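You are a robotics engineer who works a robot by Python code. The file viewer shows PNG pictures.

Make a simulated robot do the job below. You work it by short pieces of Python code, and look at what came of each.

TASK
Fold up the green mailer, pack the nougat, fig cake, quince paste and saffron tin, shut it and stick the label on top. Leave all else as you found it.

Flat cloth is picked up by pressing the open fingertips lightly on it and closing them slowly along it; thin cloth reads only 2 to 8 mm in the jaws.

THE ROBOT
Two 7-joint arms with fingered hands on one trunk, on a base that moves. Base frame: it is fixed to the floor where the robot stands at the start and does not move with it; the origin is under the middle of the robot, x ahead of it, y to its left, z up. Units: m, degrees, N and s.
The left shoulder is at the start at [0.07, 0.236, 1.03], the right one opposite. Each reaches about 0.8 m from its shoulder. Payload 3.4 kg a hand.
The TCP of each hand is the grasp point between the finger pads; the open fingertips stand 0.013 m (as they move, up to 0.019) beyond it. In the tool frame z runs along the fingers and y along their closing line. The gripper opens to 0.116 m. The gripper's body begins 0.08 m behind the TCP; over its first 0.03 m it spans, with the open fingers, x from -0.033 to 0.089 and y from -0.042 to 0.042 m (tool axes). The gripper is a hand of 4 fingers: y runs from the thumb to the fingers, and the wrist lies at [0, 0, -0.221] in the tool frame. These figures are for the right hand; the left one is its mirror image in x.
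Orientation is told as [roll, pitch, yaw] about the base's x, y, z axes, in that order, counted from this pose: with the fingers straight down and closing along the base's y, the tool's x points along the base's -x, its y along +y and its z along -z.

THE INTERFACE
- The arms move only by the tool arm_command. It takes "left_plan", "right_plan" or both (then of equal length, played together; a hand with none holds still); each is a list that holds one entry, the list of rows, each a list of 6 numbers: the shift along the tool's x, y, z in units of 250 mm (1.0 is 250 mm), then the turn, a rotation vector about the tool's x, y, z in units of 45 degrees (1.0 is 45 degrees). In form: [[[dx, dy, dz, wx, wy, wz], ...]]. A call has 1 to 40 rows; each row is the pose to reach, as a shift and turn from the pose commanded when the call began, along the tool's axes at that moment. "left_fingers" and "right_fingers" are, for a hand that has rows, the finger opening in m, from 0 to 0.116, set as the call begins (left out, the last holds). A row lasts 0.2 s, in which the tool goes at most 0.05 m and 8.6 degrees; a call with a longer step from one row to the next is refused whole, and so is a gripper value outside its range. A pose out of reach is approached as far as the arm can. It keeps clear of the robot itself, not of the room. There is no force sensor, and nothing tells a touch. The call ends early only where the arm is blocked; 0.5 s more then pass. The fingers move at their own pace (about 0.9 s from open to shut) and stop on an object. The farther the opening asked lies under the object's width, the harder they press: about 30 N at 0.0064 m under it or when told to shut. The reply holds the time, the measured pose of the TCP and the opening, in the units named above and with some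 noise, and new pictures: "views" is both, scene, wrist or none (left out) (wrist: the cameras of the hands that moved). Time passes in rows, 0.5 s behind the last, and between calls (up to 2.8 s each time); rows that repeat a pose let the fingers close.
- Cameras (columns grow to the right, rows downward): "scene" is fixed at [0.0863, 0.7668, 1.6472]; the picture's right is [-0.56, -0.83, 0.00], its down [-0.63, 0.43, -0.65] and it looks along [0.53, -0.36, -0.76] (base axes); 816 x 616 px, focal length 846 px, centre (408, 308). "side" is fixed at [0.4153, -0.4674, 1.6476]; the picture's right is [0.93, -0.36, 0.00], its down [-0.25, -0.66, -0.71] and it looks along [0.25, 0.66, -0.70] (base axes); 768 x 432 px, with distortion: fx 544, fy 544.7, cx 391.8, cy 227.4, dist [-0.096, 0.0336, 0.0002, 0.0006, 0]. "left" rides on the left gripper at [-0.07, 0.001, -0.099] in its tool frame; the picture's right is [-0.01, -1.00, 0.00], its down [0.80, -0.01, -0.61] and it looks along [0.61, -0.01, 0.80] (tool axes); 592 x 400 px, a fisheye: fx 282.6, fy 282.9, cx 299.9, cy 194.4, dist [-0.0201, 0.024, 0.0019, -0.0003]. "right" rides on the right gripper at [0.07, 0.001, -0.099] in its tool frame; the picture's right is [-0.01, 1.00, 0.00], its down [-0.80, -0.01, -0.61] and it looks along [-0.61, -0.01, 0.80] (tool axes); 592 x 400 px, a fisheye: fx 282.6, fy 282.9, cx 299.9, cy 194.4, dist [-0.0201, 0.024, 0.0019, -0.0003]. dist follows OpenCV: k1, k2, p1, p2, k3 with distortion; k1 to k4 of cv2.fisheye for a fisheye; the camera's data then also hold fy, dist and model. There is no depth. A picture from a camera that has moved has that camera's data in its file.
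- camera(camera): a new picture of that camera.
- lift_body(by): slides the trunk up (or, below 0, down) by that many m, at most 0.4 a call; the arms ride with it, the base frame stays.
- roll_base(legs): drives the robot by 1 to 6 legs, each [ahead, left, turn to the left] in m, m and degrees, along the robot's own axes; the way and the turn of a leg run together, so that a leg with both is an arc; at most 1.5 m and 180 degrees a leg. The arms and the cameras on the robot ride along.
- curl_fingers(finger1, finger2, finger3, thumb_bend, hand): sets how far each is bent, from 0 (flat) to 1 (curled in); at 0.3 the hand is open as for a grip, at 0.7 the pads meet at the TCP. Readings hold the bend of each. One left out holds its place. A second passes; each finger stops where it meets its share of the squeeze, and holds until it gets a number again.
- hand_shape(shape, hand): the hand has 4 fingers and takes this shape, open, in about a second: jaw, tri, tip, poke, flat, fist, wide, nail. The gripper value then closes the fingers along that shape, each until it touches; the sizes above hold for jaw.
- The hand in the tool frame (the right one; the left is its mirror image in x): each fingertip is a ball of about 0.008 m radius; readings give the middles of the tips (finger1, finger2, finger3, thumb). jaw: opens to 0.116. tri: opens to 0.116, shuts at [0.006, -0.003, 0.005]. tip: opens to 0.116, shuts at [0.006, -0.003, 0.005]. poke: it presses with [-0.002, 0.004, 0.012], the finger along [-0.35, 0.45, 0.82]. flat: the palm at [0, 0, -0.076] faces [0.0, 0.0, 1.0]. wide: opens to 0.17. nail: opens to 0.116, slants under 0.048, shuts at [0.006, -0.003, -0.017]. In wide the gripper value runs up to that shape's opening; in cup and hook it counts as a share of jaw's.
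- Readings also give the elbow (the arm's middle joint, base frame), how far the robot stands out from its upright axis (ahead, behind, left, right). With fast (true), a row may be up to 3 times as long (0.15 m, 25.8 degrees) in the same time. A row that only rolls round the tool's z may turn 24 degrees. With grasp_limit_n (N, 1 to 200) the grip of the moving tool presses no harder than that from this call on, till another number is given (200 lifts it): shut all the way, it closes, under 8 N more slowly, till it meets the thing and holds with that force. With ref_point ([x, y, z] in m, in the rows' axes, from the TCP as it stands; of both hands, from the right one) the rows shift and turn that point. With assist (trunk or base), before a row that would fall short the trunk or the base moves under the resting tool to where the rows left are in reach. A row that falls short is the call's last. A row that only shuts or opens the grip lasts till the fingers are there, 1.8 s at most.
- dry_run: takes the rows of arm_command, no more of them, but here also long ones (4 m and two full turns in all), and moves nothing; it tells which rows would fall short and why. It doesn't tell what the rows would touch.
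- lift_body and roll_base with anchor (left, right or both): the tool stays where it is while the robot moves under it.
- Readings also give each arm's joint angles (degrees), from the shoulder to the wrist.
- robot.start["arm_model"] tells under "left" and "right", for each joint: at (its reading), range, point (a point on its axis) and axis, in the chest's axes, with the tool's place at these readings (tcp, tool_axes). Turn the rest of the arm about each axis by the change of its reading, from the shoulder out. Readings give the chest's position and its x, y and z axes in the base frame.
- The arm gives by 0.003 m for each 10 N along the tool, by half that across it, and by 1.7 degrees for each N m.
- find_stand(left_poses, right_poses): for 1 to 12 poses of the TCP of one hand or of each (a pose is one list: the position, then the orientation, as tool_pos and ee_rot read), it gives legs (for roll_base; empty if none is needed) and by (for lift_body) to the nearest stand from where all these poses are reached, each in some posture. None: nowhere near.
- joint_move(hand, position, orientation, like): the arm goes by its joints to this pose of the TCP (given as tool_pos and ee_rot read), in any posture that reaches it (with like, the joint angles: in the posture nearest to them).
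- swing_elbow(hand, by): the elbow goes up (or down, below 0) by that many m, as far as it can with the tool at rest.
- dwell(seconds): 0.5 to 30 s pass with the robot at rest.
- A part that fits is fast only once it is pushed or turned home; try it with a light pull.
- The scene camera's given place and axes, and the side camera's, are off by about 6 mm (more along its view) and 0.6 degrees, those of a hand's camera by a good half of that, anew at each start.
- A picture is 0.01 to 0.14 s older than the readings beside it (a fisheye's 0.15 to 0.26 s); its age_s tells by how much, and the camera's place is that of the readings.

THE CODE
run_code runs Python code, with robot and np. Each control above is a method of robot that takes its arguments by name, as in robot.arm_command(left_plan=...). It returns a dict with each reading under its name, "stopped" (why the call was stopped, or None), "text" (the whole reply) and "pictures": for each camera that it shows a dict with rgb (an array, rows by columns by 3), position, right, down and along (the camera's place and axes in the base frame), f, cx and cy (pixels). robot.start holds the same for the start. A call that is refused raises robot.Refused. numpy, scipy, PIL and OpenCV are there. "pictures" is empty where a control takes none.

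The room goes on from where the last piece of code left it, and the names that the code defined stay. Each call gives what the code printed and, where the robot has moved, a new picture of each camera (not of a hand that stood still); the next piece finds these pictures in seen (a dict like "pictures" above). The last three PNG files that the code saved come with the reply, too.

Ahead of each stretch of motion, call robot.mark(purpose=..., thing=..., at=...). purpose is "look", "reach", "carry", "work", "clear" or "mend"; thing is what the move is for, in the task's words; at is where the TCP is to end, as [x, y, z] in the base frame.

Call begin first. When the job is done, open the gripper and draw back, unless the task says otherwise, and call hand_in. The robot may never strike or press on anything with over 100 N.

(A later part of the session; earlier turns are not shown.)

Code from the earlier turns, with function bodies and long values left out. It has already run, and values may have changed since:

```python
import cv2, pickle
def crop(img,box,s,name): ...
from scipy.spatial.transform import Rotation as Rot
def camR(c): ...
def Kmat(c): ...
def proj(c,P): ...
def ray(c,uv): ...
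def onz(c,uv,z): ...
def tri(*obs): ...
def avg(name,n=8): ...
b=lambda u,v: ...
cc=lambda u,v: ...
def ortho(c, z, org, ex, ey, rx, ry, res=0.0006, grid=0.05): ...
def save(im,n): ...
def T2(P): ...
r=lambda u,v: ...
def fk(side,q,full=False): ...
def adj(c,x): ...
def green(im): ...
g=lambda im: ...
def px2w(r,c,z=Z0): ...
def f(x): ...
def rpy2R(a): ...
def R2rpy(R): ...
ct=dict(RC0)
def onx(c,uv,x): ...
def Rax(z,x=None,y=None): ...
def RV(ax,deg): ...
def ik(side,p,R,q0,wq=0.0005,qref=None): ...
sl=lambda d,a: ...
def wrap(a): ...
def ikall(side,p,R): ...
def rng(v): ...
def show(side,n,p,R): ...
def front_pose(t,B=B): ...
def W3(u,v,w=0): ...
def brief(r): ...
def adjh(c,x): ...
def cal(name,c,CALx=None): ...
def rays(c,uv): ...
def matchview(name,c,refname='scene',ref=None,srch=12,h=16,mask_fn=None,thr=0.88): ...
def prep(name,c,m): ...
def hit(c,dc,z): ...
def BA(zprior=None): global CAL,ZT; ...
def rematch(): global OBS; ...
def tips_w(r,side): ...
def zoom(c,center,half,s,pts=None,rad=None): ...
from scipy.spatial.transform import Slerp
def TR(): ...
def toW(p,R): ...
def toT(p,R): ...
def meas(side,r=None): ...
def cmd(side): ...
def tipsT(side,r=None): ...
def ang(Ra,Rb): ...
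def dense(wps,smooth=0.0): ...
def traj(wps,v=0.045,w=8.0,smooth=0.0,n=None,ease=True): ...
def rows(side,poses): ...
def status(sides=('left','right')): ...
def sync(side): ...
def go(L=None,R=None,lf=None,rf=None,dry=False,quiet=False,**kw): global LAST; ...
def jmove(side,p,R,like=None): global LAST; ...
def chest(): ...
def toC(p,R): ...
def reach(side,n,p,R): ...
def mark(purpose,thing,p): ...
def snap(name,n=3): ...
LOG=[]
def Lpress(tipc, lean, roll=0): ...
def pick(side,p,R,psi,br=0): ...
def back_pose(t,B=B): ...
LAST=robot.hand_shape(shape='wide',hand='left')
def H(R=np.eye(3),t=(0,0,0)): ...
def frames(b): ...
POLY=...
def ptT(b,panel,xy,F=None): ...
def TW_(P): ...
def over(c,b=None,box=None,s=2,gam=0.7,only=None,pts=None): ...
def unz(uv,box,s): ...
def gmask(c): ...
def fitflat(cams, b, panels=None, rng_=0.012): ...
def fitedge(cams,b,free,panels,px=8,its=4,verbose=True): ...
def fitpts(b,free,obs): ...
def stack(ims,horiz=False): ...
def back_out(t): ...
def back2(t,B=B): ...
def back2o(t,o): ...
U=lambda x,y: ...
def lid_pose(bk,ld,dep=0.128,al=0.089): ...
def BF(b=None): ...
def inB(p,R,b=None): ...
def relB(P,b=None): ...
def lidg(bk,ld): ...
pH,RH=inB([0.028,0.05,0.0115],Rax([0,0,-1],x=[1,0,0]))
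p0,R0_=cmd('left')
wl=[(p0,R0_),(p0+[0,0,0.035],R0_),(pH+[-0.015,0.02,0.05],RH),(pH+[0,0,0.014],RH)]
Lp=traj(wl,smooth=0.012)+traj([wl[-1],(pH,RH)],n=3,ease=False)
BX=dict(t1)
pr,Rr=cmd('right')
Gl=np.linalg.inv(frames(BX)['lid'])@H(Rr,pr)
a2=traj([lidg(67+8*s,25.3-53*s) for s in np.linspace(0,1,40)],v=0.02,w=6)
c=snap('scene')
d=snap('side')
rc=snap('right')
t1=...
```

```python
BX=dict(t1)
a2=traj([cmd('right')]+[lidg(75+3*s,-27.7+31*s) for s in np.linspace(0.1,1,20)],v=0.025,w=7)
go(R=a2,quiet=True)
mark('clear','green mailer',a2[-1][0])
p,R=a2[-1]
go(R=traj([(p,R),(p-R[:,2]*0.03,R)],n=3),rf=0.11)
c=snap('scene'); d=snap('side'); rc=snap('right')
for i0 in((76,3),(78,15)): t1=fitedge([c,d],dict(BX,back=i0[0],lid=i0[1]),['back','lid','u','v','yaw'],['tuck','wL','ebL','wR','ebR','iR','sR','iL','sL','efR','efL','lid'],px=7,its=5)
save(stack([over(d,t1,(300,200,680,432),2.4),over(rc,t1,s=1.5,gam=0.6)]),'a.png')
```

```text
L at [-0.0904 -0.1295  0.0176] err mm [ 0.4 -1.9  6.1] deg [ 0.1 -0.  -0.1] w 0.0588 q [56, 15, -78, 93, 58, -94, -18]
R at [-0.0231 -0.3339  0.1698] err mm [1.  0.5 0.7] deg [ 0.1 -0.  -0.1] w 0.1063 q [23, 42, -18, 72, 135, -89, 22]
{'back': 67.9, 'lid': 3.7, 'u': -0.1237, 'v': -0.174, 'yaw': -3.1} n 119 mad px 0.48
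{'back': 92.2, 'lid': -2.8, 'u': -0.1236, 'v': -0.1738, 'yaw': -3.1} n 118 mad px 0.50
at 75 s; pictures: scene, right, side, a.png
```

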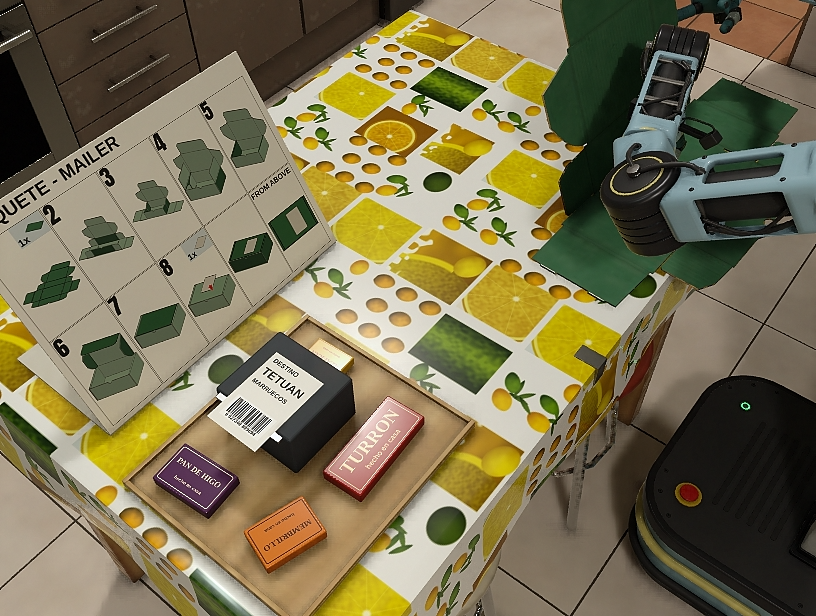

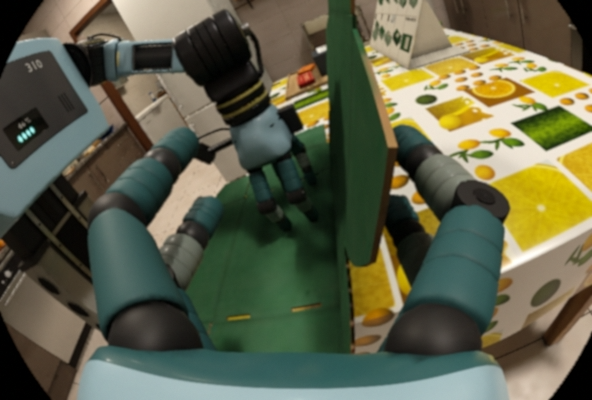

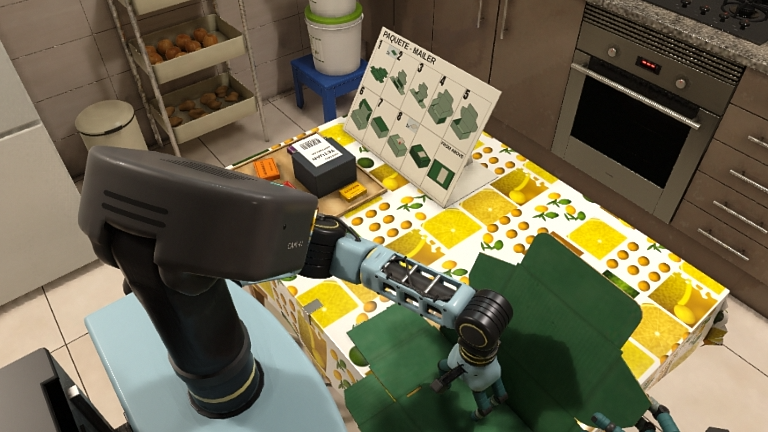

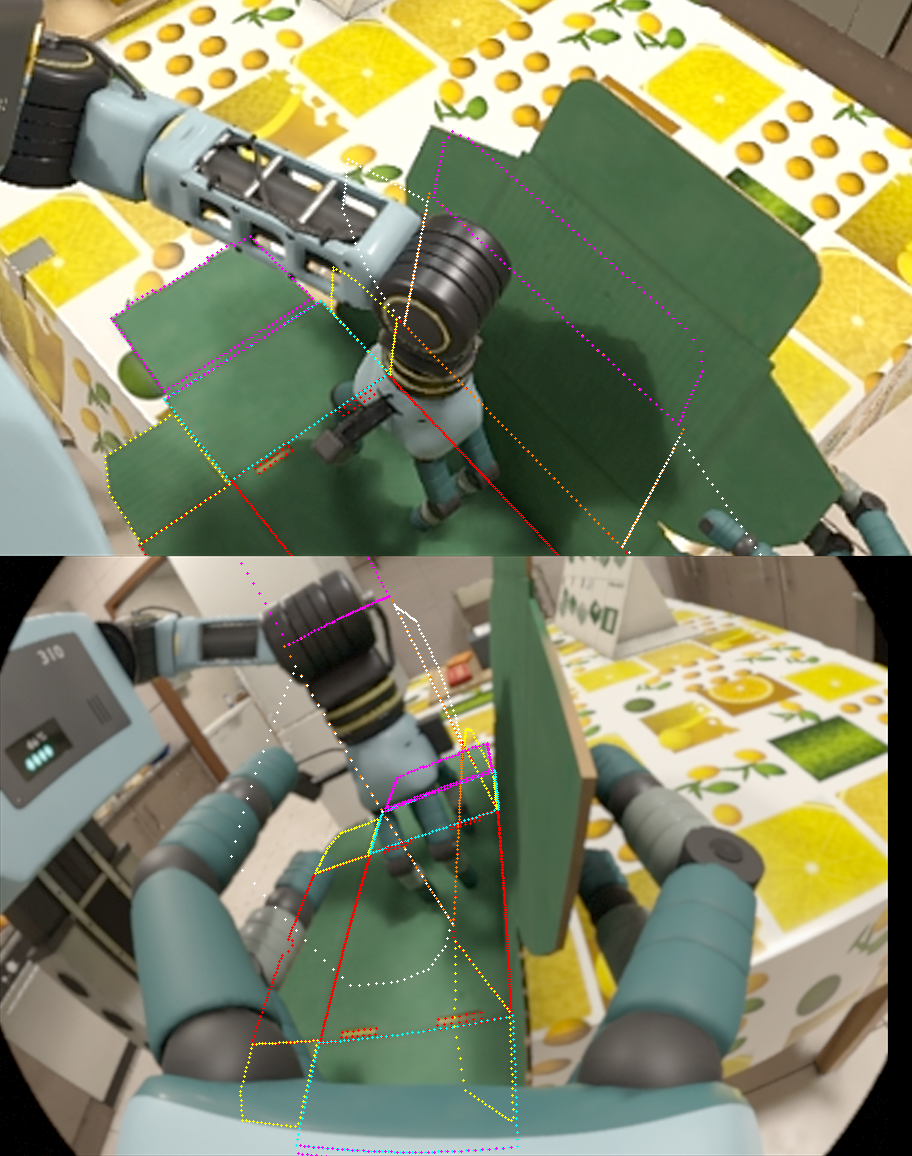

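```python
BX=fitedge([c,d],dict(BX,back=68,lid=3.7,u=-0.1237,v=-0.174,yaw=-3.1),['back','lid','u','v','yaw'],['tuck','wL','ebL','wR','ebR','iR','sR','iL','sL','efR','efL','lid'],px=4)
print(LAST['right_fingertips'],LAST['right_bend'])
for n,uv in [('tip.05',(218,142)),('dip',(192,163)),('pip',(129,212)),('mcp',(155,335)),('tip.014',(258,143)),('dip',(232,158)),('pip',(160,212)),('tip.17L',(103,166)),('pip.17',(110,215))]: print(n,onx(ct,uv,0.019))
lib4='''
_FO=np.array([0.0,0.014,0.05,0.09,0.116,0.17])
_TIP=np.array([[.008,.004],[.015,.0045],[.033,.005],[.053,.005],[.066,.005],[.0935,-.013]])
_DIP=np.array([[.019,-.006],[.0255,-.0065],[.042,-.007],[.058,-.009],[.0645,-.010],[.083,-.0235]])
_PIP=np.array([[.041,-.028],[.045,-.029],[.054,-.033],[.059,-.036],[.059,-.0375],[.063,-.044]])
def handsph(side,o1,o2=None,cam=True):
    """spheres (x,y,z,r) in tool frame; o1: opening-equivalent of the +y pair, o2: of the -y pair"""
    o2=o1 if o2 is None else o2; out=[]
    for sg,o in((1,o1),(-1,o2)):
        J=[np.array([np.interp(o,_FO,A[:,0]),np.interp(o,_FO,A[:,1])]) for A in(_TIP,_DIP,_PIP)]+[np.array([.028,-.079])]
        for x in(.019,-.019):
            for (a,b,ra,rb,n) in((J[0],J[1],.008,.0085,3),(J[1],J[2],.0085,.0105,5),(J[2],J[3],.011,.012,8)):
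                for t in np.arange(n)/n: q=a+t*(b-a); out.append([x,sg*q[0],q[1],ra+t*(rb-ra)])
    nf=len(out)
    for x in(-.021,0,.021):
        for y in(-.03,-.01,.01,.03):
            for z in(-.088,-.108): out.append([x,y,z,.012])
    out+=[[0,0,-.13,.036],[0,0,-.16,.04],[0,0,-.19,.045],[0,0,-.2214,.06]]
    m=1 if side=='right' else -1
    out+=[[-m*.04,0,-.11,.012]]
    if cam: out+=[[m*.045,0,-.112,.009],[m*.06,0,-.11,.009],[m*.076,0,-.105,.015]]
    return np.array(out)
def sphT(sp,p,R): return np.c_[p+sp[:,:3]@R.T,sp[:,3]]
from matplotlib.path import Path as _P
def pdist(SP,b,k,F=None):
    F=F or frames(b); X=(SP[:,:3]-F[k][:3,3])@F[k][:3,:3]; pl=np.array(POLY[k]); q=np.roll(pl,-1,0); e=q-pl
    t=np.clip(((X[:,None,:2]-pl)*e).sum(2)/(e*e).sum(1),0,1); de=np.linalg.norm(X[:,None,:2]-pl-t[...,None]*e,axis=2).min(1)
    de=np.where(inpoly(X[:,:2],pl),0,de)
    return np.hypot(de,X[:,2])-SP[:,3]-0.001,X
def inpoly(X,pl):
    q=np.roll(pl,-1,0); c=((pl[:,1]>X[:,None,1])!=(q[:,1]>X[:,None,1]))&(X[:,None,0]<(q[:,0]-pl[:,0])*(X[:,None,1]-pl[:,1])/(q[:,1]-pl[:,1]+1e-12)+pl[:,0])
    return c.sum(1)%2==1
def tabledist(SP):
    d=np.c_[np.maximum(-0.212-SP[:,0],0),np.maximum(-0.314-SP[:,1],0),np.maximum(SP[:,2],0)]
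    return np.linalg.norm(d,axis=1)-SP[:,3]
def clear(SP,b,thr=0.006,other=None,skip=()):
    F=frames(b); o={}
    for k in POLY:
        if k in skip: continue
        d,_=pdist(SP,b,k,F)
        if d.min()<thr: o[k]=(round(d.min()*1000,1),int(d.argmin()))
    d=tabledist(SP)
    if d.min()<thr: o['table']=(round(d.min()*1000,1),int(d.argmin()))
    if other is not None:
        d=np.linalg.norm(SP[:,None,:3]-other[None,:,:3],axis=2)-SP[:,None,3]-other[None,:,3]
        if d.min()<thr*3: o['hand']=(round(d.min()*1000,1),)+tuple(int(i) for i in np.unravel_index(d.argmin(),d.shape))
    return {k:tuple(float(x) if i==0 else x for i,x in enumerate(v)) for k,v in o.items()}
def touch(sp,p,R,b,ks,n,far=0.06):
    """slide the hand from p-far*n along n until it touches one of the panels ks"""
    F=frames(b); s=-far
    for i in range(200):
        SP=sphT(sp,p+s*n,R); d=min(pdist(SP,b,k,F)[0].min() for k in ks)
        if d<1e-4 or s>far: break
        s+=max(d,1e-4)
    return p+s*n
'''.replace('from matplotlib.path import Path as _P\n','')
open('lib4.py','w').write(lib4); exec(lib4)
spR0=handsph('right',0.0); SPL=sphT(handsph('left',0.06),*meas('left'))
def dirv(az,slope): a=np.radians(az); s=np.radians(slope); return np.array([np.sin(a)*np.cos(s),np.cos(a)*np.cos(s),-np.sin(s)])
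def frontp(t):
    az=np.interp(t,[0,60,100,160],[48,48,42,15]); slp=np.interp(t,[0,40,90,130,160],[0,3,15,35,45]); rr=np.interp(t,[0,30,60,90,130,160],[0.074,0.062,0.052,0.052,0.058,0.058])
    b=dict(BX,front=t); F=frames(b)['front']; R=RV([0,0,1],BX['yaw'])@Rax(dirv(az,slp),x=[0,0,1])
    p=(F@[-rr,-0.078,0,1])[:3]
    return touch(spR0,p,R,b,['front','efR'],F[:3,2]),R
for t in(0,10,20,40,60,75,90,105,120,140,160):
    p,R=frontp(t); SP=sphT(spR0,p,R); b=dict(BX,front=t); dd,X=pdist(SP,b,'front'); print(t,relB(p).round(3),X[dd.argmin()].round(3),clear(SP,b,other=SPL)); 
    if t in(0,40,90,120,160): reach('right','',p,R)
```

```text
{'back': 66.8, 'lid': 0.6, 'u': -0.1235, 'v': -0.1742, 'yaw': -3.0} n 182 mad px 0.49
[[0.0194, 0.0596, 0.0051], [-0.0194, 0.0597, 0.0048], [-0.0193, -0.0592, 0.0055], [0.0186, -0.0603, 0.0047]] [0.35, 0.34, 0.35, 0.33]
tip.05 [ 0.019  -0.0339  0.0055]
dip [ 0.019  -0.0402 -0.0112]
pip [ 0.019  -0.0537 -0.0397]
mcp [ 0.019  -0.0291 -0.078 ]
tip.014 [ 0.019  -0.0165  0.0032]
dip [ 0.019  -0.0249 -0.0086]
pip [ 0.019  -0.0419 -0.0394]
tip.17L [ 0.019  -0.0857 -0.0097]
pip.17 [ 0.019  -0.0609 -0.0414]
0 [-0.15  -0.078 -0.03 ] [-0.067 -0.115 -0.012] {'front': (1.6, 6), 'efR': (0.0, 10)}
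r  d=0.41 b0: -15..39 66..138 | b1: -15..138 | b2: 66..96 | b3: 66..96 ('best', [105, 0, 1, 57, -94, 101, -120, -66, -128, 43])
10 [-0.151 -0.078 -0.019] [-0.066 -0.115 -0.012] {'front': (1.3, 6), 'efR': (0.0, 8)}
20 [-0.15  -0.078 -0.007] [-0.065 -0.114 -0.012] {'front': (1.3, 6), 'efR': (0.0, 8)}
40 [-0.142 -0.078  0.014] [-0.065 -0.114 -0.012] {'front': (1.2, 6), 'efR': (-0.0, 8)}
r  d=0.35 b0: -12..42 66..132 | b1: -12..132 | b2: 75..96 | b3: 75..96 ('best', [84, 0, -37, 60, -48, 116, -135, -46, -122, 28])
60 [-0.129 -0.078  0.031] [-0.066 -0.113 -0.012] {'front': (1.4, 6), 'efR': (-0.0, 8)}
75 [-0.118 -0.078  0.044] [-0.071 -0.118 -0.012] {'front': (1.4, 7), 'efR': (-0.0, 8)}
90 [-0.103 -0.078  0.053] [-0.076 -0.116 -0.012] {'front': (1.2, 7), 'efR': (0.0, 8)}
r  d=0.28 b0: -9..27 48..57 66..114 | b1: -9..27 48..114 | b2: 93..99 | b3: 93..99 ('best', [78, 0, -56, 63, -18, 135, -124, -19, -127, 9])
105 [-0.085 -0.078  0.06 ] [-0.087 -0.119 -0.012] {'front': (1.1, 8), 'efR': (-0.0, 24)}
120 [-0.072 -0.078  0.063] [-0.057 -0.117 -0.013] {'front': (2.1, 22), 'efR': (0.0, 24)}
r  d=0.24  
140 [-0.048 -0.078  0.058] [-0.059 -0.101 -0.01 ] {'front': (0.5, 19), 'efR': (-0.0, 24)}
160 [-0.031 -0.078  0.045] [-0.057 -0.09  -0.009] {'front': (0.0, 16)}
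r  d=0.29 b0: -21..108 | b1: -18..108 | b2: 126..147 | b3: 126..147 ('best', [-3, 0, -18, -3, 9, 131, 45, -101, 22, 13])
at 75 s; pictures: none, as the robot has not moved
```

```python
def frontp(t):
    az=np.interp(t,[0,60,90,120,160],[45,42,36,24,5]); slp=np.interp(t,[0,40,90,120,160],[0,0,4,14,36]); rr=np.interp(t,[0,30,60,90,130,160],[0.070,0.060,0.052,0.052,0.062,0.062])
    b=dict(BX,front=t); F=frames(b)['front']; R=RV([0,0,1],BX['yaw'])@Rax(dirv(az,slp),x=[0,0,1])
    p=(F@[-rr,-0.062,0,1])[:3]
    return touch(spR0,p,R,b,['front','efR'],F[:3,2]),R
for t in(0,20,40,60,75,90,105,120,140,160):
    p,R=frontp(t); SP=sphT(spR0,p,R); b=dict(BX,front=t); dd,X=pdist(SP,b,'front'); print(t,relB(p).round(3),X[dd.argmin()].round(3),clear(SP,b,other=SPL),'d %.2f'%ikall('right',*toC(p,R))[1])
pr,Rr=cmd('right'); pF,RF=frontp(0); pF=pF+[0,0,-0.008]
Rm=Slerp([0,1],Rot.from_matrix([Rr,RF]))
wr=[(pr,Rr),(pr+[0,-0.055,0],Rr),(np.array([-0.17,-0.42,0.12]),Rm(0.45).as_matrix()),(np.array([-0.31,-0.36,0.04]),Rm(0.85).as_matrix()),(np.array([-0.335,-0.30,-0.03]),RF),(pF+[-0.03,-0.025,0],RF),(pF,RF)]
ap=traj(wr,smooth=0.015); arc=traj([(pF,RF)]+[frontp(t) for t in range(0,141,4)],v=0.022,w=6,smooth=0.004)
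print(len(ap),len(arc))
for i,(p,R) in enumerate(ap):
    o=clear(sphT(handsph('right',0.11 if i<3 else 0.05 if i<6 else 0),p,R),BX,thr=0.012,other=SPL)
    if o: print(i,o)
go(R=ap+arc,dry=True)
```

```text
0 [-0.146 -0.062 -0.03 ] [-0.066 -0.114 -0.012] {'front': (0.3, 9), 'efR': (0.0, 11)} d 0.41
20 [-0.147 -0.062 -0.009] [-0.06  -0.111 -0.012] {'front': (0.0, 8), 'efR': (0.8, 8)} d 0.39
40 [-0.142 -0.062  0.012] [-0.061 -0.11  -0.012] {'front': (0.0, 8), 'efR': (0.8, 8)} d 0.37
60 [-0.131 -0.062  0.03 ] [-0.063 -0.11  -0.012] {'front': (-0.0, 8), 'efR': (1.1, 8)} d 0.34
75 [-0.12  -0.062  0.043] [-0.068 -0.109 -0.012] {'front': (0.0, 8), 'efR': (1.5, 8)} d 0.33
90 [-0.106 -0.062  0.053] [-0.073 -0.108 -0.012] {'front': (0.0, 8), 'efR': (2.1, 8)} d 0.32
105 [-0.096 -0.062  0.064] [-0.047 -0.109 -0.012] {'front': (0.0, 24), 'efR': (1.4, 24)} d 0.30
120 [-0.081 -0.062  0.072] [-0.062 -0.108 -0.012] {'front': (-0.0, 24), 'efR': (2.0, 24)} d 0.29
140 [-0.052 -0.062  0.069] [-0.083 -0.105 -0.012] {'front': (0.0, 24), 'efR': (3.9, 24)} d 0.30
160 [-0.028 -0.062  0.049] [-0.063 -0.071 -0.009] {'front': (0.0, 16)} d 0.33
14 11
12 {'front': (9.6, 6), 'efR': (8.2, 9)}
13 {'front': (8.3, 9), 'efR': (8.0, 11)}
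every row is in reach
right fingertips at the last pose, as now bent (base frame): [[0.715, -0.196, 0.834], [0.716, -0.212, 0.8], [0.595, -0.213, 0.8], [0.594, -0.197, 0.834]]
at 75 s; pictures: scene, side
```

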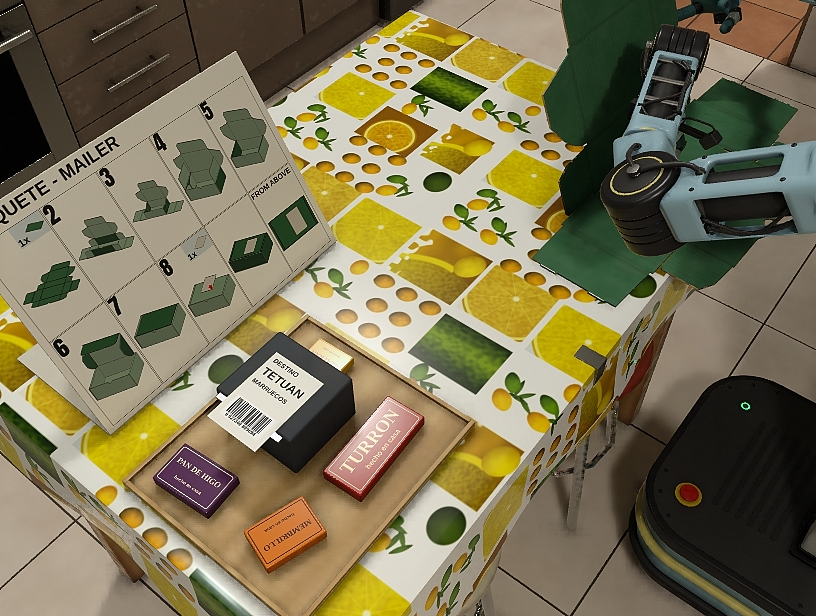

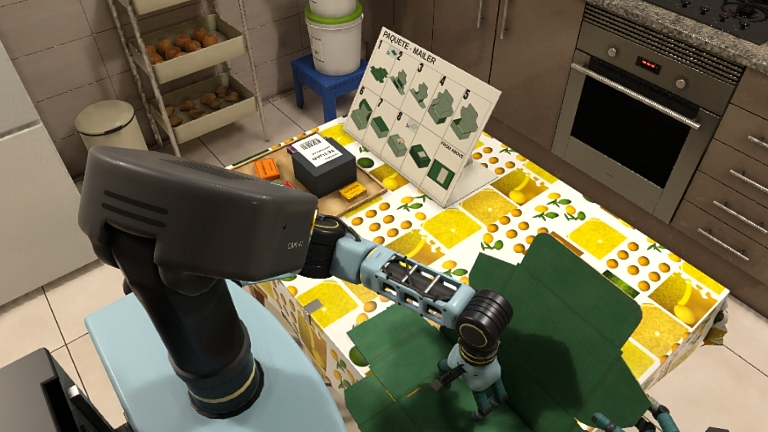

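```python
def frontp(t):
    az=np.interp(t,[0,60,90,120,160],[45,42,36,24,5]); slp=np.interp(t,[0,40,90,120,160],[0,0,4,16,38]); rr=np.interp(t,[0,30,60,90,135,160],[0.070,0.060,0.052,0.050,0.052,0.060])
    b=dict(BX,front=t); F=frames(b)['front']; R=RV([0,0,1],BX['yaw'])@Rax(dirv(az,slp),x=[0,0,1])
    p=(F@[-rr,-0.058,0,1])[:3]
    return touch(spR0,p,R,b,['front','efR'],F[:3,2]),R
mark('reach','green mailer',pF)
go(R=ap[:2],quiet=True)
go(R=ap[2:],rf=0.0)
print(LAST['right_fingertips'])
c=snap('scene'); d=snap('side')
BX=fitedge([c,d],dict(BX,back=64,lid=0),['back','lid'],['tuck','wL','ebL','wR','ebR','lid'],px=7)
mark('work','green mailer',frontp(150)[0])
go(R=traj([cmd('right')]+[frontp(t) for t in range(4,131,3)],v=0.018,w=5,smooth=0.004))
c=snap('scene'); d=snap('side'); rc=snap('right'); lc=snap('left')
t1=dict(BX,front=130)
save(stack([over(rc,t1,s=1.7,gam=0.55,only=['front','efR','efL','base','sR']),over(d,t1,(320,300,560,432),4,gam=0.6)]),'a.png')
```

```text
L at [-0.0896 -0.1297  0.0176] err mm [ 1.3 -2.2  6.1] deg [-0.2 -0.1  0. ] w 0.0596 q [56, 15, -77, 93, 58, -94, -18]
R at [-0.272  -0.2273 -0.0383] err mm [1.1 1.  0.1] deg [-0.1 -0.1 -0.2] w 0.0 q [-52, -10, 11, 99, 115, -68, -48]
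[[0.0196, 0.0096, 0.0053], [-0.0189, 0.0089, 0.005], [-0.0194, -0.0131, 0.0051], [0.0183, -0.0048, 0.005]]
{'back': 66.9, 'lid': 0.0} n 75 mad px 0.28
L at [-0.0887 -0.1296  0.0172] err mm [ 2.2 -2.1  5.7] deg [-0.  -0.1  0.3] w 0.0594 q [56, 15, -77, 92, 58, -94, -18]
R at [-0.1994 -0.2294  0.0644] err mm [-0.5 -1.1 -0.7] deg [ 0.1 -0.  -0.1] w 0.0 q [-40, 19, 7, 132, 84, -63, 14]
at 83 s; pictures: scene, right, side, a.png
```

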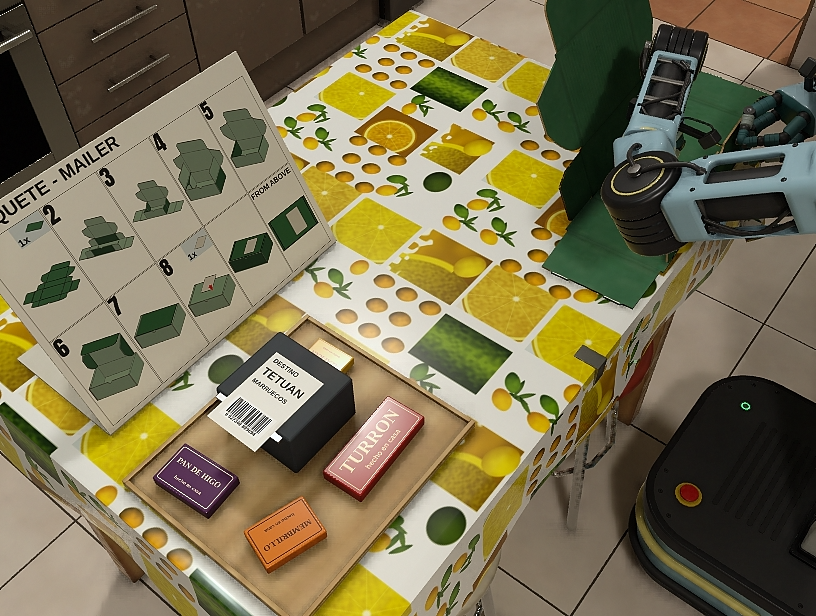

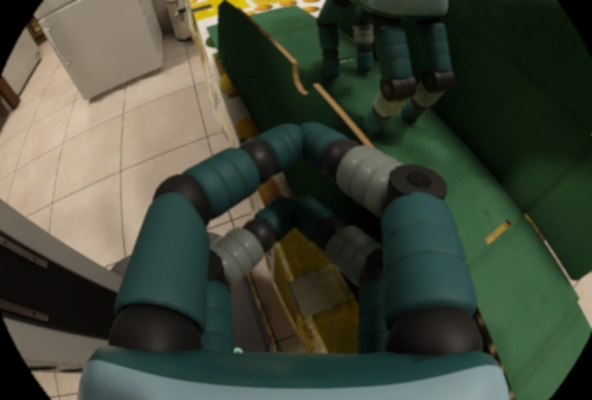

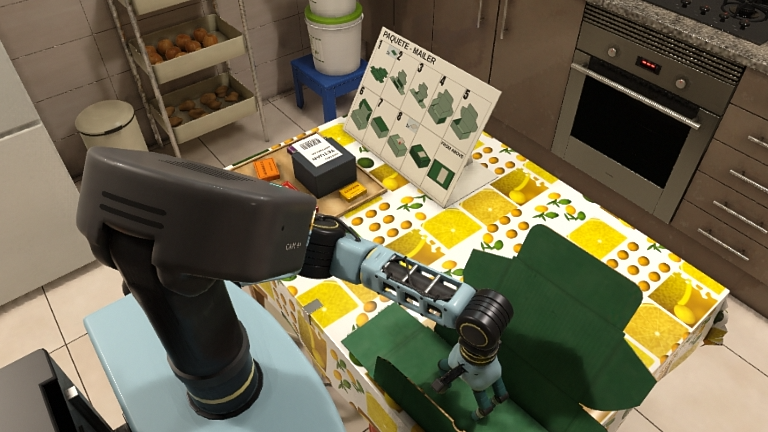

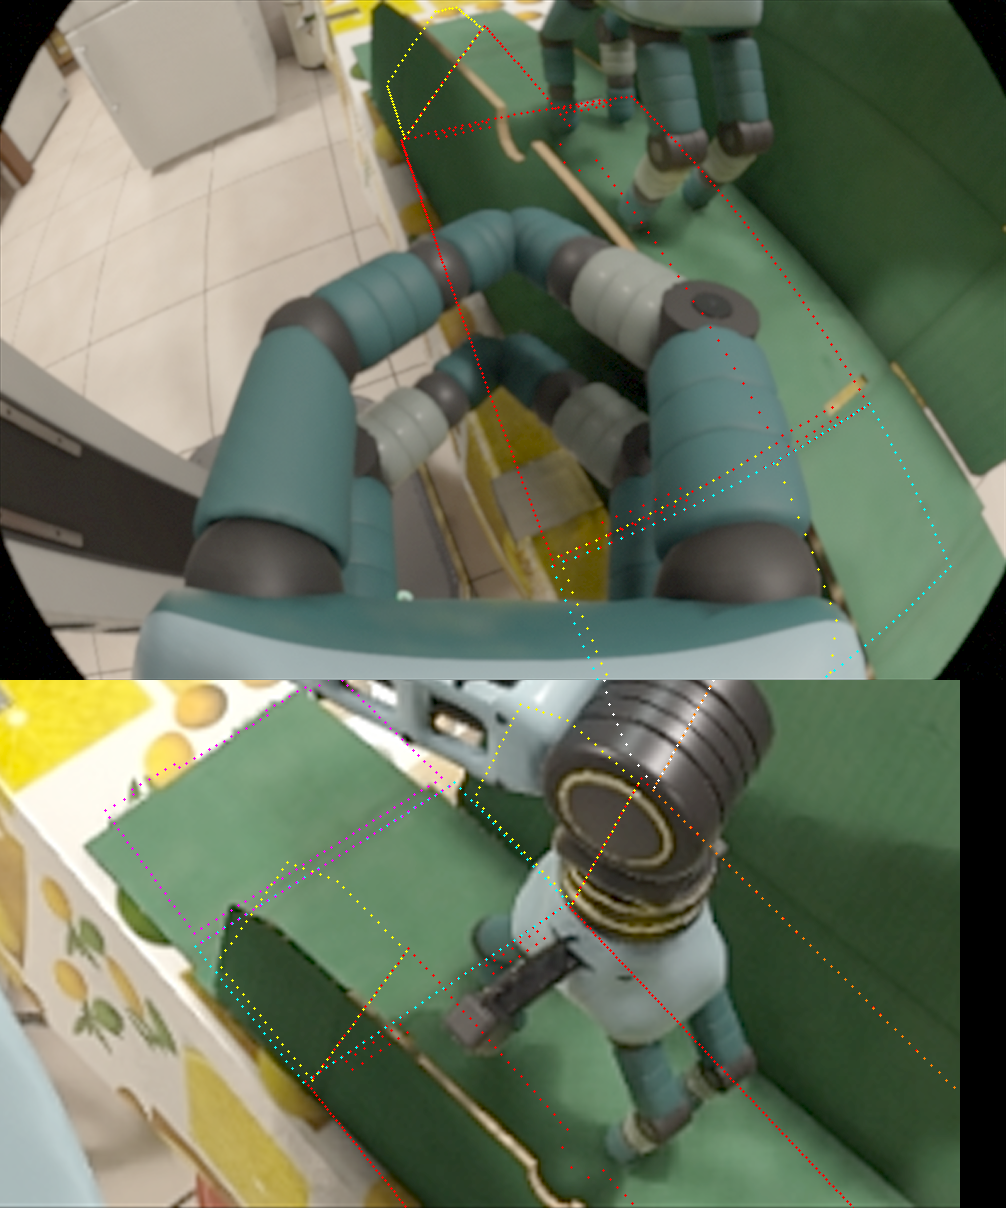

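```python
ALLP=['tuck','wL','ebL','wR','ebR','iR','sR','iL','sL','efR','efL','lid','front']
t1=fitedge([c,d],dict(BX,yaw=4,u=-0.113,front=105),['back','lid','u','v','yaw'],['tuck','wL','ebL','wR','ebR','iR','sR','iL','sL','lid'],px=8,its=5)
t1=fitpts(t1,['front'],[(rc,'efL',(-0.065,0.073),np.array(unz((378,3),(0,0),1.7))),(rc,'front',(-0.083,0.011),np.array(unz((501,108),(0,0),1.7))),(rc,'front',(-0.083,-0.011),np.array(unz((538,143),(0,0),1.7))),(d,'front',(-0.083,0.011),np.array(unz((534,1165-680),(320,300),4)))])
save(stack([over(rc,t1,s=1.7,gam=0.55),over(lc,t1,s=1.7,gam=0.45)]),'a.png')
print(clear(sphT(spR0,*meas('right')),t1,other=SPL),relB(tipsT('left'),t1),relB(tipsT('right'),t1))
```

```text
{'back': 64.9, 'lid': -0.1, 'u': -0.1108, 'v': -0.1766, 'yaw': 3.5} n 143 mad px 0.30
{'front': 99.5} res [-2.4  3.4  1.7  0.4 -0.2  1.3 -0.3 -0.2]
{'front': (-10.1, 24), 'efR': (3.0, 26)} [[0.0028 0.0091 0.0136]
 [0.0406 0.0059 0.0139]
 [0.0467 0.0808 0.0133]
 [0.0099 0.0845 0.0137]] [[-0.0814 -0.04    0.0802]
 [-0.0899 -0.0517  0.045 ]
 [-0.098  -0.0471  0.0455]
 [-0.09   -0.0377  0.0811]]
at 83 s; pictures: a.png
```

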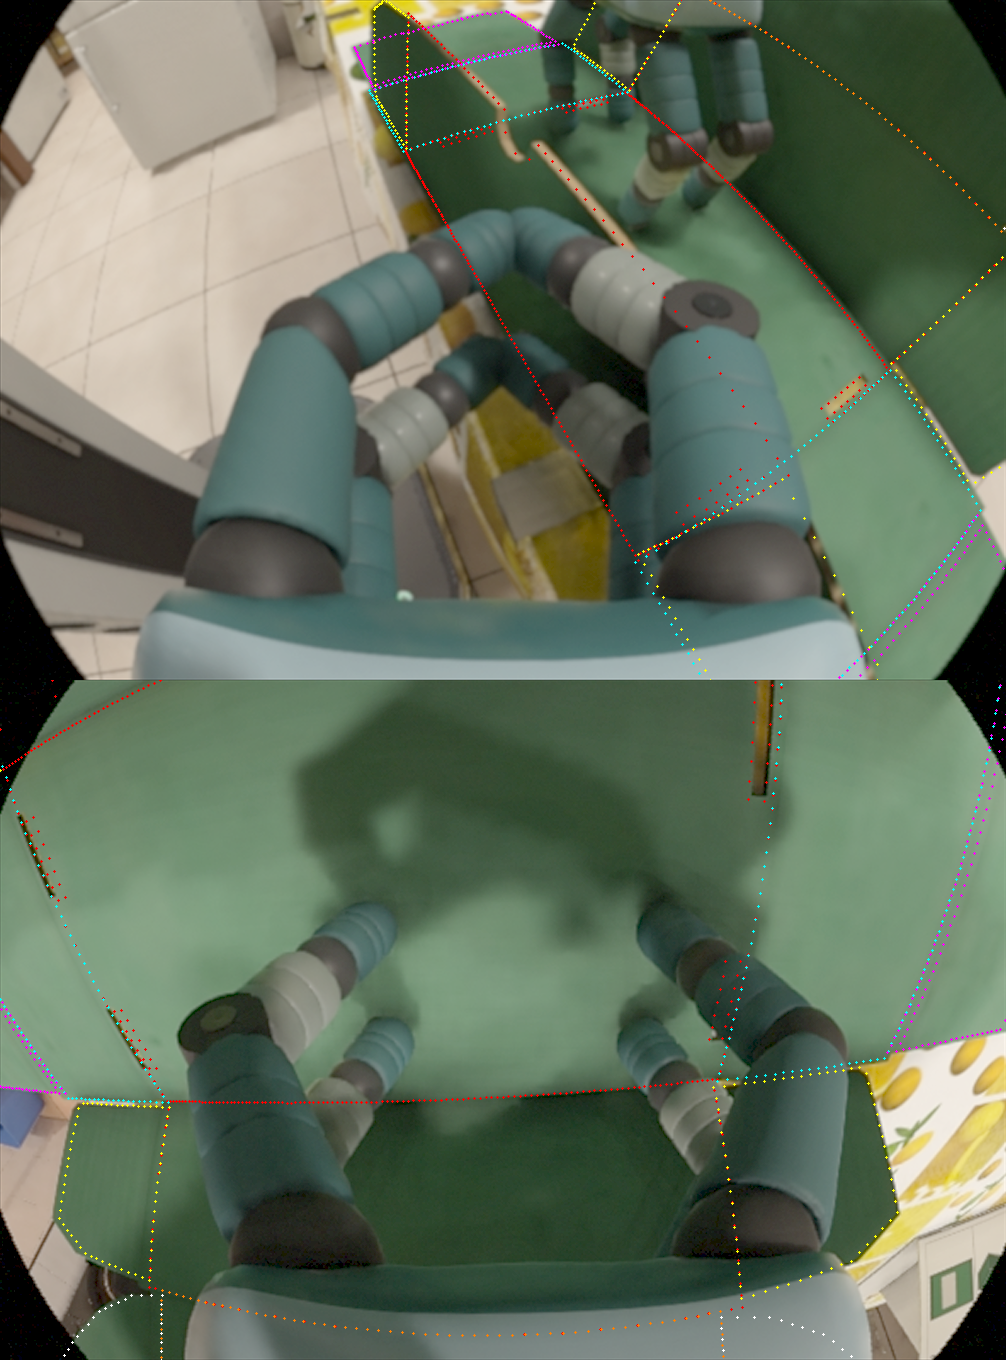

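```python
def oversph(im,c,SP,box=(0,0),s=1.7):
    Wd=TW_(SP[:,:3])
    for P,r_ in zip(Wd,SP[:,3]):
        d=P-c['position']; n=np.linalg.norm(d); 
        if n<r_*1.5: continue
        a=np.cross(d,[0.3,0.5,0.8]); a/=np.linalg.norm(a); b=np.cross(d/n,a); t=np.linspace(0,6.283,24)[:,None]
        uv=(proj(c,P-d/n*r_*r_/n+r_*np.sqrt(1-(r_/n)**2)*(np.cos(t)*a+np.sin(t)*b))-box)*s+(s-1)/2
        cv2.polylines(im,[uv.astype(np.int32)],True,(255,0,0),1,cv2.LINE_AA)
    return im
idx=[0,3,8,16,19,24,32,35,40,48,51,56]
i1=oversph(over(rc,s=1.7,gam=0.55),rc,sphT(spR0,*meas('right'))[idx]); i2=oversph(over(lc,s=1.7,gam=0.45),lc,sphT(handsph('left',0.06),*meas('left'))[idx])
i3=oversph(over(rc,s=1.7,gam=0.55),rc,SPL[idx+list(range(64,len(SPL)))])
bx=(420,280,540,432); i4=oversph(over(d,box=bx,s=4.47),d,SPL[idx+list(range(64,len(SPL)))],bx[:2],4.47)
save(stack([i1,i2]),'a.png'); save(stack([i3[:340,400:],i4],True),'b.png'); print(LAST['right_fingertips'])
```

```text
[[0.0187, 0.006, 0.0045], [-0.0192, 0.0034, 0.0041], [-0.0185, -0.0058, 0.0045], [0.019, -0.0027, 0.0026]]
at 83 s; pictures: a.png, b.png
```

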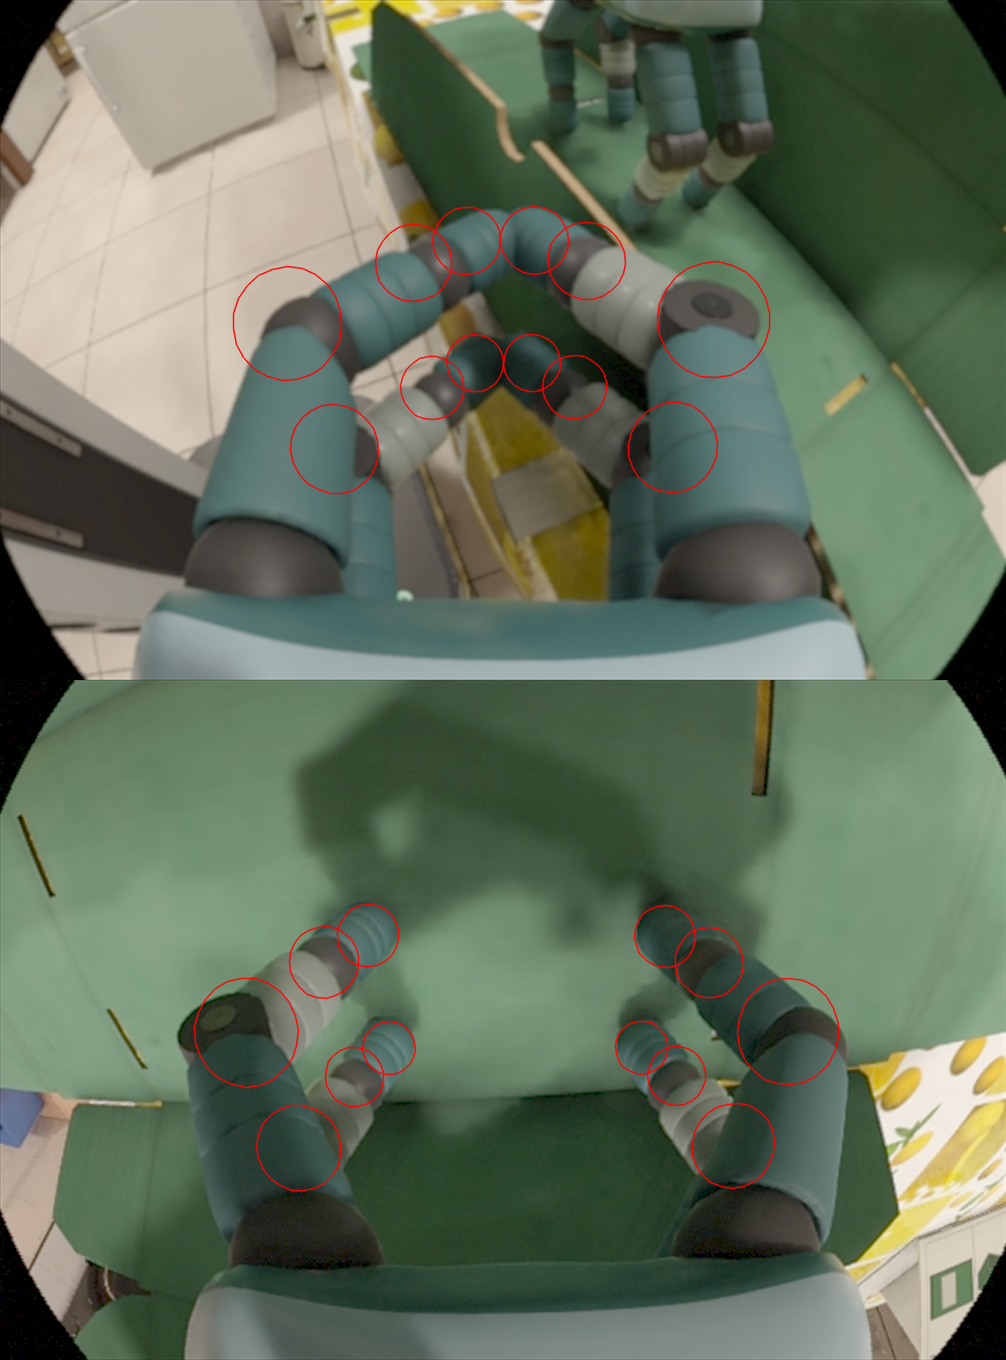

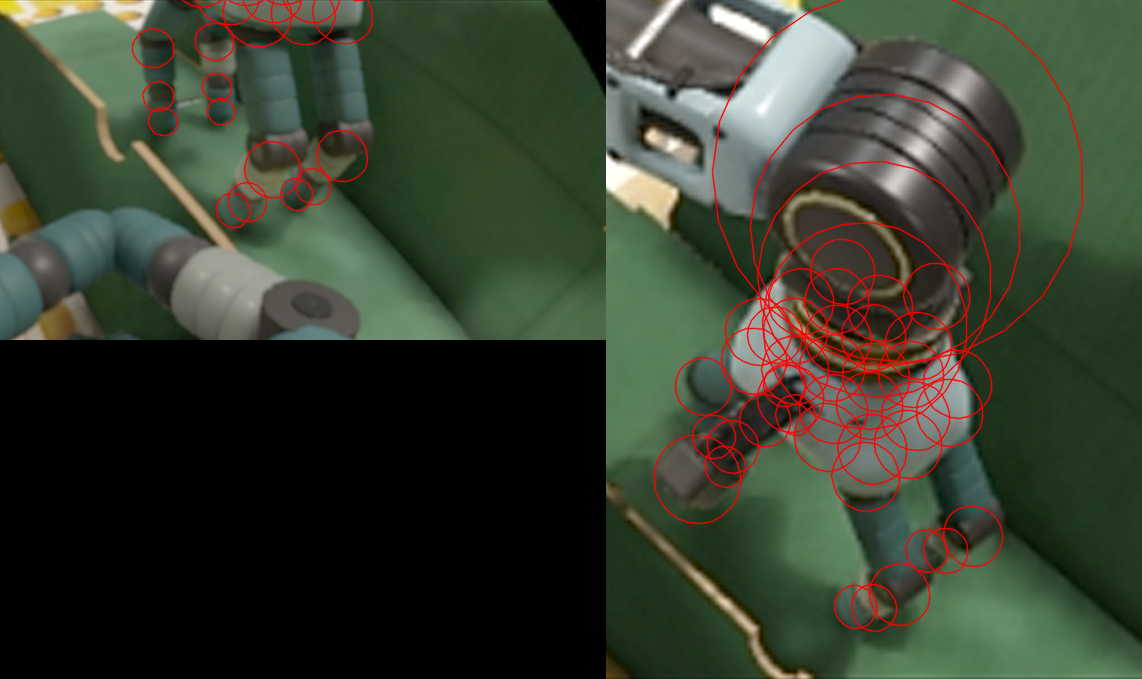

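```python
_TIP[0]=[.005,.004]; _DIP[0]=[.0155,-.007]
_PIP=np.array([[.037,-.032],[.043,-.034],[.056,-.037],[.060,-.039],[.058,-.0387],[.063,-.044]])
lib4=lib4.replace('.0085,.0105,5','.008,.0093,5').replace('.011,.012,8','.0097,.011,8').replace('.008,.0085,3','.008,.0078,3').replace('[0,0,-.16,.04],[0,0,-.19,.045],[0,0,-.2214,.06]','[0,0,-.16,.034],[0,0,-.19,.036],[0,0,-.2214,.048]').replace('[0,0,-.13,.036]','[0,0,-.13,.032]')
_t,_d2,_p=_TIP.copy(),_DIP.copy(),_PIP.copy(); exec(lib4); _TIP,_DIP,_PIP=_t,_d2,_p
spR0=handsph('right',0.0); BX=dict(t1)
def frontp(t):
    az=np.interp(t,[100,125,160],[32,22,8]); slp=np.interp(t,[100,125,160],[25,42,52]); rr=np.interp(t,[100,125,160],[0.066,0.072,0.070])
    b=dict(BX,front=t); F=frames(b)['front']; R=RV([0,0,1],BX['yaw'])@Rax(dirv(az,slp),x=[0,0,1])
    p=(F@[-rr,-0.055,0,1])[:3]
    return touch(spR0,p,R,b,['front','efR'],F[:3,2]),R
pl,Rl=cmd('left'); pl2=pl+[0.019,0,-0.002]; SPL=sphT(handsph('left',0.06),pl2+[0,0,0.008],Rl)
for t in(100,110,125,140,150,160):
    p,R=frontp(t); SP=sphT(spR0,p,R); b=dict(BX,front=t); dd,X=pdist(SP,b,'front'); print(t,relB(p).round(3),X[dd.argmin()].round(3),clear(SP,b,other=SPL),'d %.2f'%ikall('right',*toC(p,R))[1],clear(SPL,b,skip=['base']))
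```

```text
100 [-0.088 -0.055  0.07 ] [-0.064 -0.106 -0.011] {'front': (0.0, 24), 'efR': (3.3, 24)} d 0.27 {'table': (4.5, 0)}
110 [-0.076 -0.055  0.074] [-0.074 -0.105 -0.011] {'front': (-0.0, 24), 'efR': (3.8, 24)} d 0.26 {'table': (4.5, 0)}
125 [-0.053 -0.055  0.073] [-0.086 -0.098 -0.01 ] {'front': (0.0, 23)} d 0.28 {'table': (4.5, 0)}
140 [-0.036 -0.055  0.064] [-0.062 -0.067 -0.009] {'front': (-0.0, 16)} d 0.30 {'table': (4.5, 0)}
150 [-0.027 -0.055  0.057] [-0.065 -0.068 -0.009] {'front': (-0.0, 16)} d 0.32 {'table': (4.5, 0)}
160 [-0.019 -0.055  0.048] [-0.068 -0.068 -0.009] {'front': (0.0, 16)} d 0.34 {'table': (4.5, 0)}
at 83 s; pictures: none, as the robot has not moved
```

```python
mark('work','green mailer',frontp(150)[0])
r0=traj([cmd('right'),frontp(100)],n=4)
go(L=traj([(pl,Rl),(pl2,Rl)],n=4),R=r0,quiet=True)
go(R=traj([frontp(t) for t in range(100,149,2)],v=0.012,w=5,smooth=0.003))
c=snap('scene'); d=snap('side'); rc=snap('right'); lc=snap('left')
t1=fitedge([c,d],dict(BX,front=145),['back','u','v','yaw'],['tuck','wL','ebL','wR','ebR','iR','sR','iL','sL','lid'],px=8,its=5)
save(stack([over(rc,t1,s=1.7,gam=0.55,only=['front','efR','efL','base','sR']),over(d,t1,(320,300,560,432),4,gam=0.6)]),'a.png')
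```

```text
L at [-0.0725 -0.129   0.0184] err mm [-0.7 -1.5  8.9] deg [-0.2  0.   0.5] w 0.0596 q [57, 14, -77, 88, 58, -93, -21]
R at [-0.1372 -0.234   0.0592] err mm [-0.8 -0.8  0.9] deg [ 0.  -0.2 -0. ] w 0.0 q [-5, 31, -10, 126, 64, -84, 40]
{'back': 64.6, 'u': -0.0939, 'v': -0.1772, 'yaw': 6.3} n 163 mad px 0.26
at 86 s; pictures: scene, right, left, side, a.png
```

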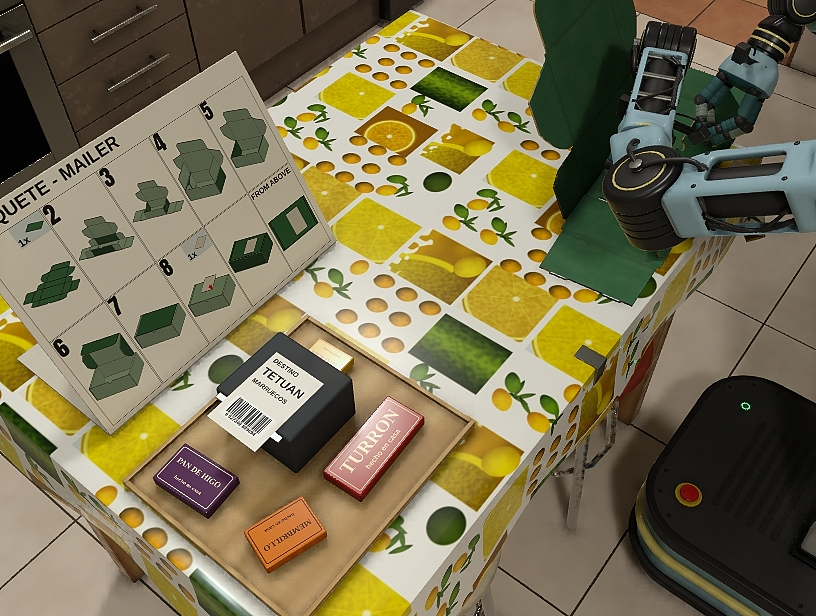

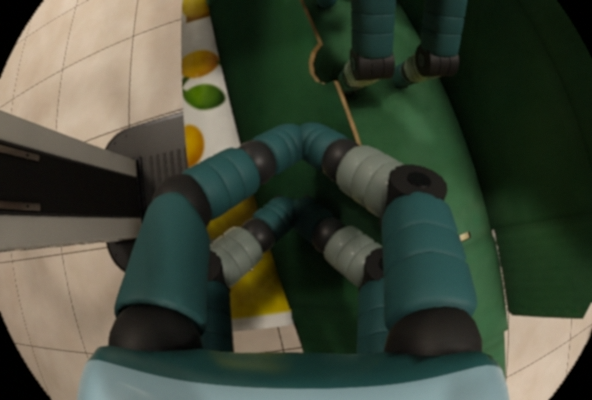

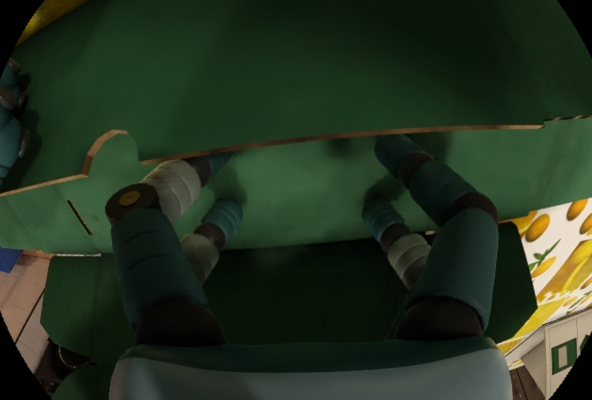

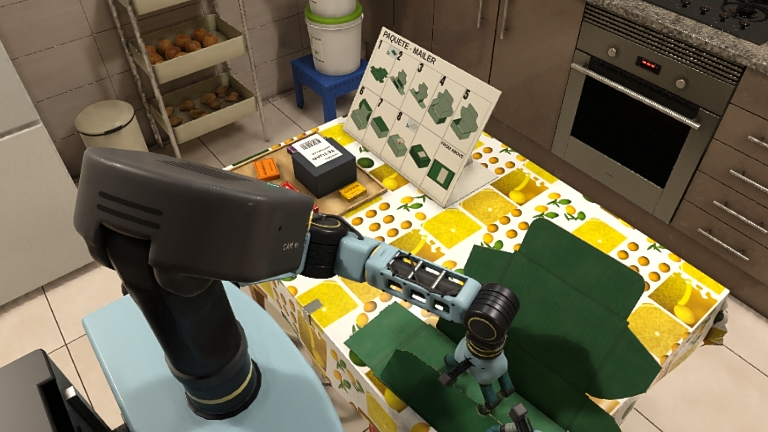

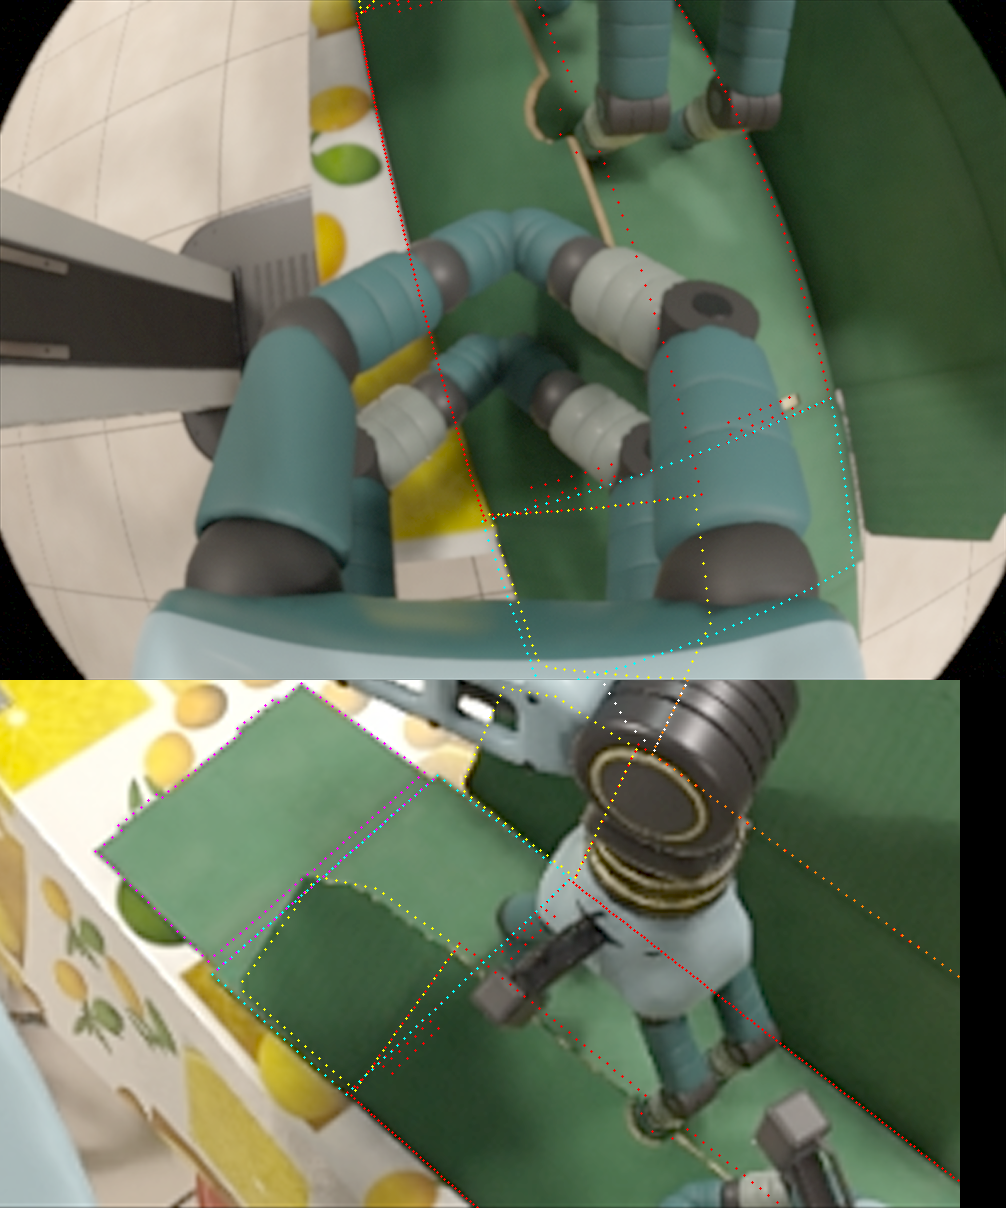

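```python
Z=lambda x,y,s=1.7,o=(0,0):np.array(unz((x,y),o,s))
t1=fitpts(t1,['front'],[(rc,'front',(-0.083,0.011),Z(545,70)),(rc,'front',(-0.083,-0.011),Z(573,140)),(lc,'front',(-0.083,0.011),np.array([140,163.])),(lc,'front',(-0.083,-0.011),np.array([84,176.])),(lc,'front',(-0.083,0.115),np.array([543,126.]))])
BX=dict(t1); SPL=sphT(handsph('left',0.06),*meas('left'))
print(relB(tipsT('left')),relB(tipsT('right')),clear(sphT(spR0,*meas('right')),BX,other=SPL))
for t in(140,145,150,155,160): print(t,clear(SPL,dict(BX,front=t),skip=['base']))
```

```text
{'front': 131.1} res [-5.3  1.5 -7.1 -1.2  0.1  2.4 -0.9  0.9 -0.7  1.7]
[[0.0029 0.0098 0.0135]
 [0.041  0.0055 0.013 ]
 [0.0505 0.0808 0.0142]
 [0.0139 0.0855 0.0133]] [[-0.039  -0.0371  0.0682]
 [-0.0512 -0.0643  0.043 ]
 [-0.0591 -0.0616  0.0433]
 [-0.0476 -0.0357  0.0698]] {'front': (-4.3, 23)}
140 {'front': (2.9, 24), 'table': (5.3, 32)}
145 {'front': (0.3, 23), 'table': (5.3, 32)}
150 {'front': (-0.8, 22), 'table': (5.3, 32)}
155 {'front': (-0.0, 21), 'table': (5.3, 32)}
160 {'front': (-0.7, 19), 'table': (5.3, 32)}
at 86 s; pictures: none, as the robot has not moved
```

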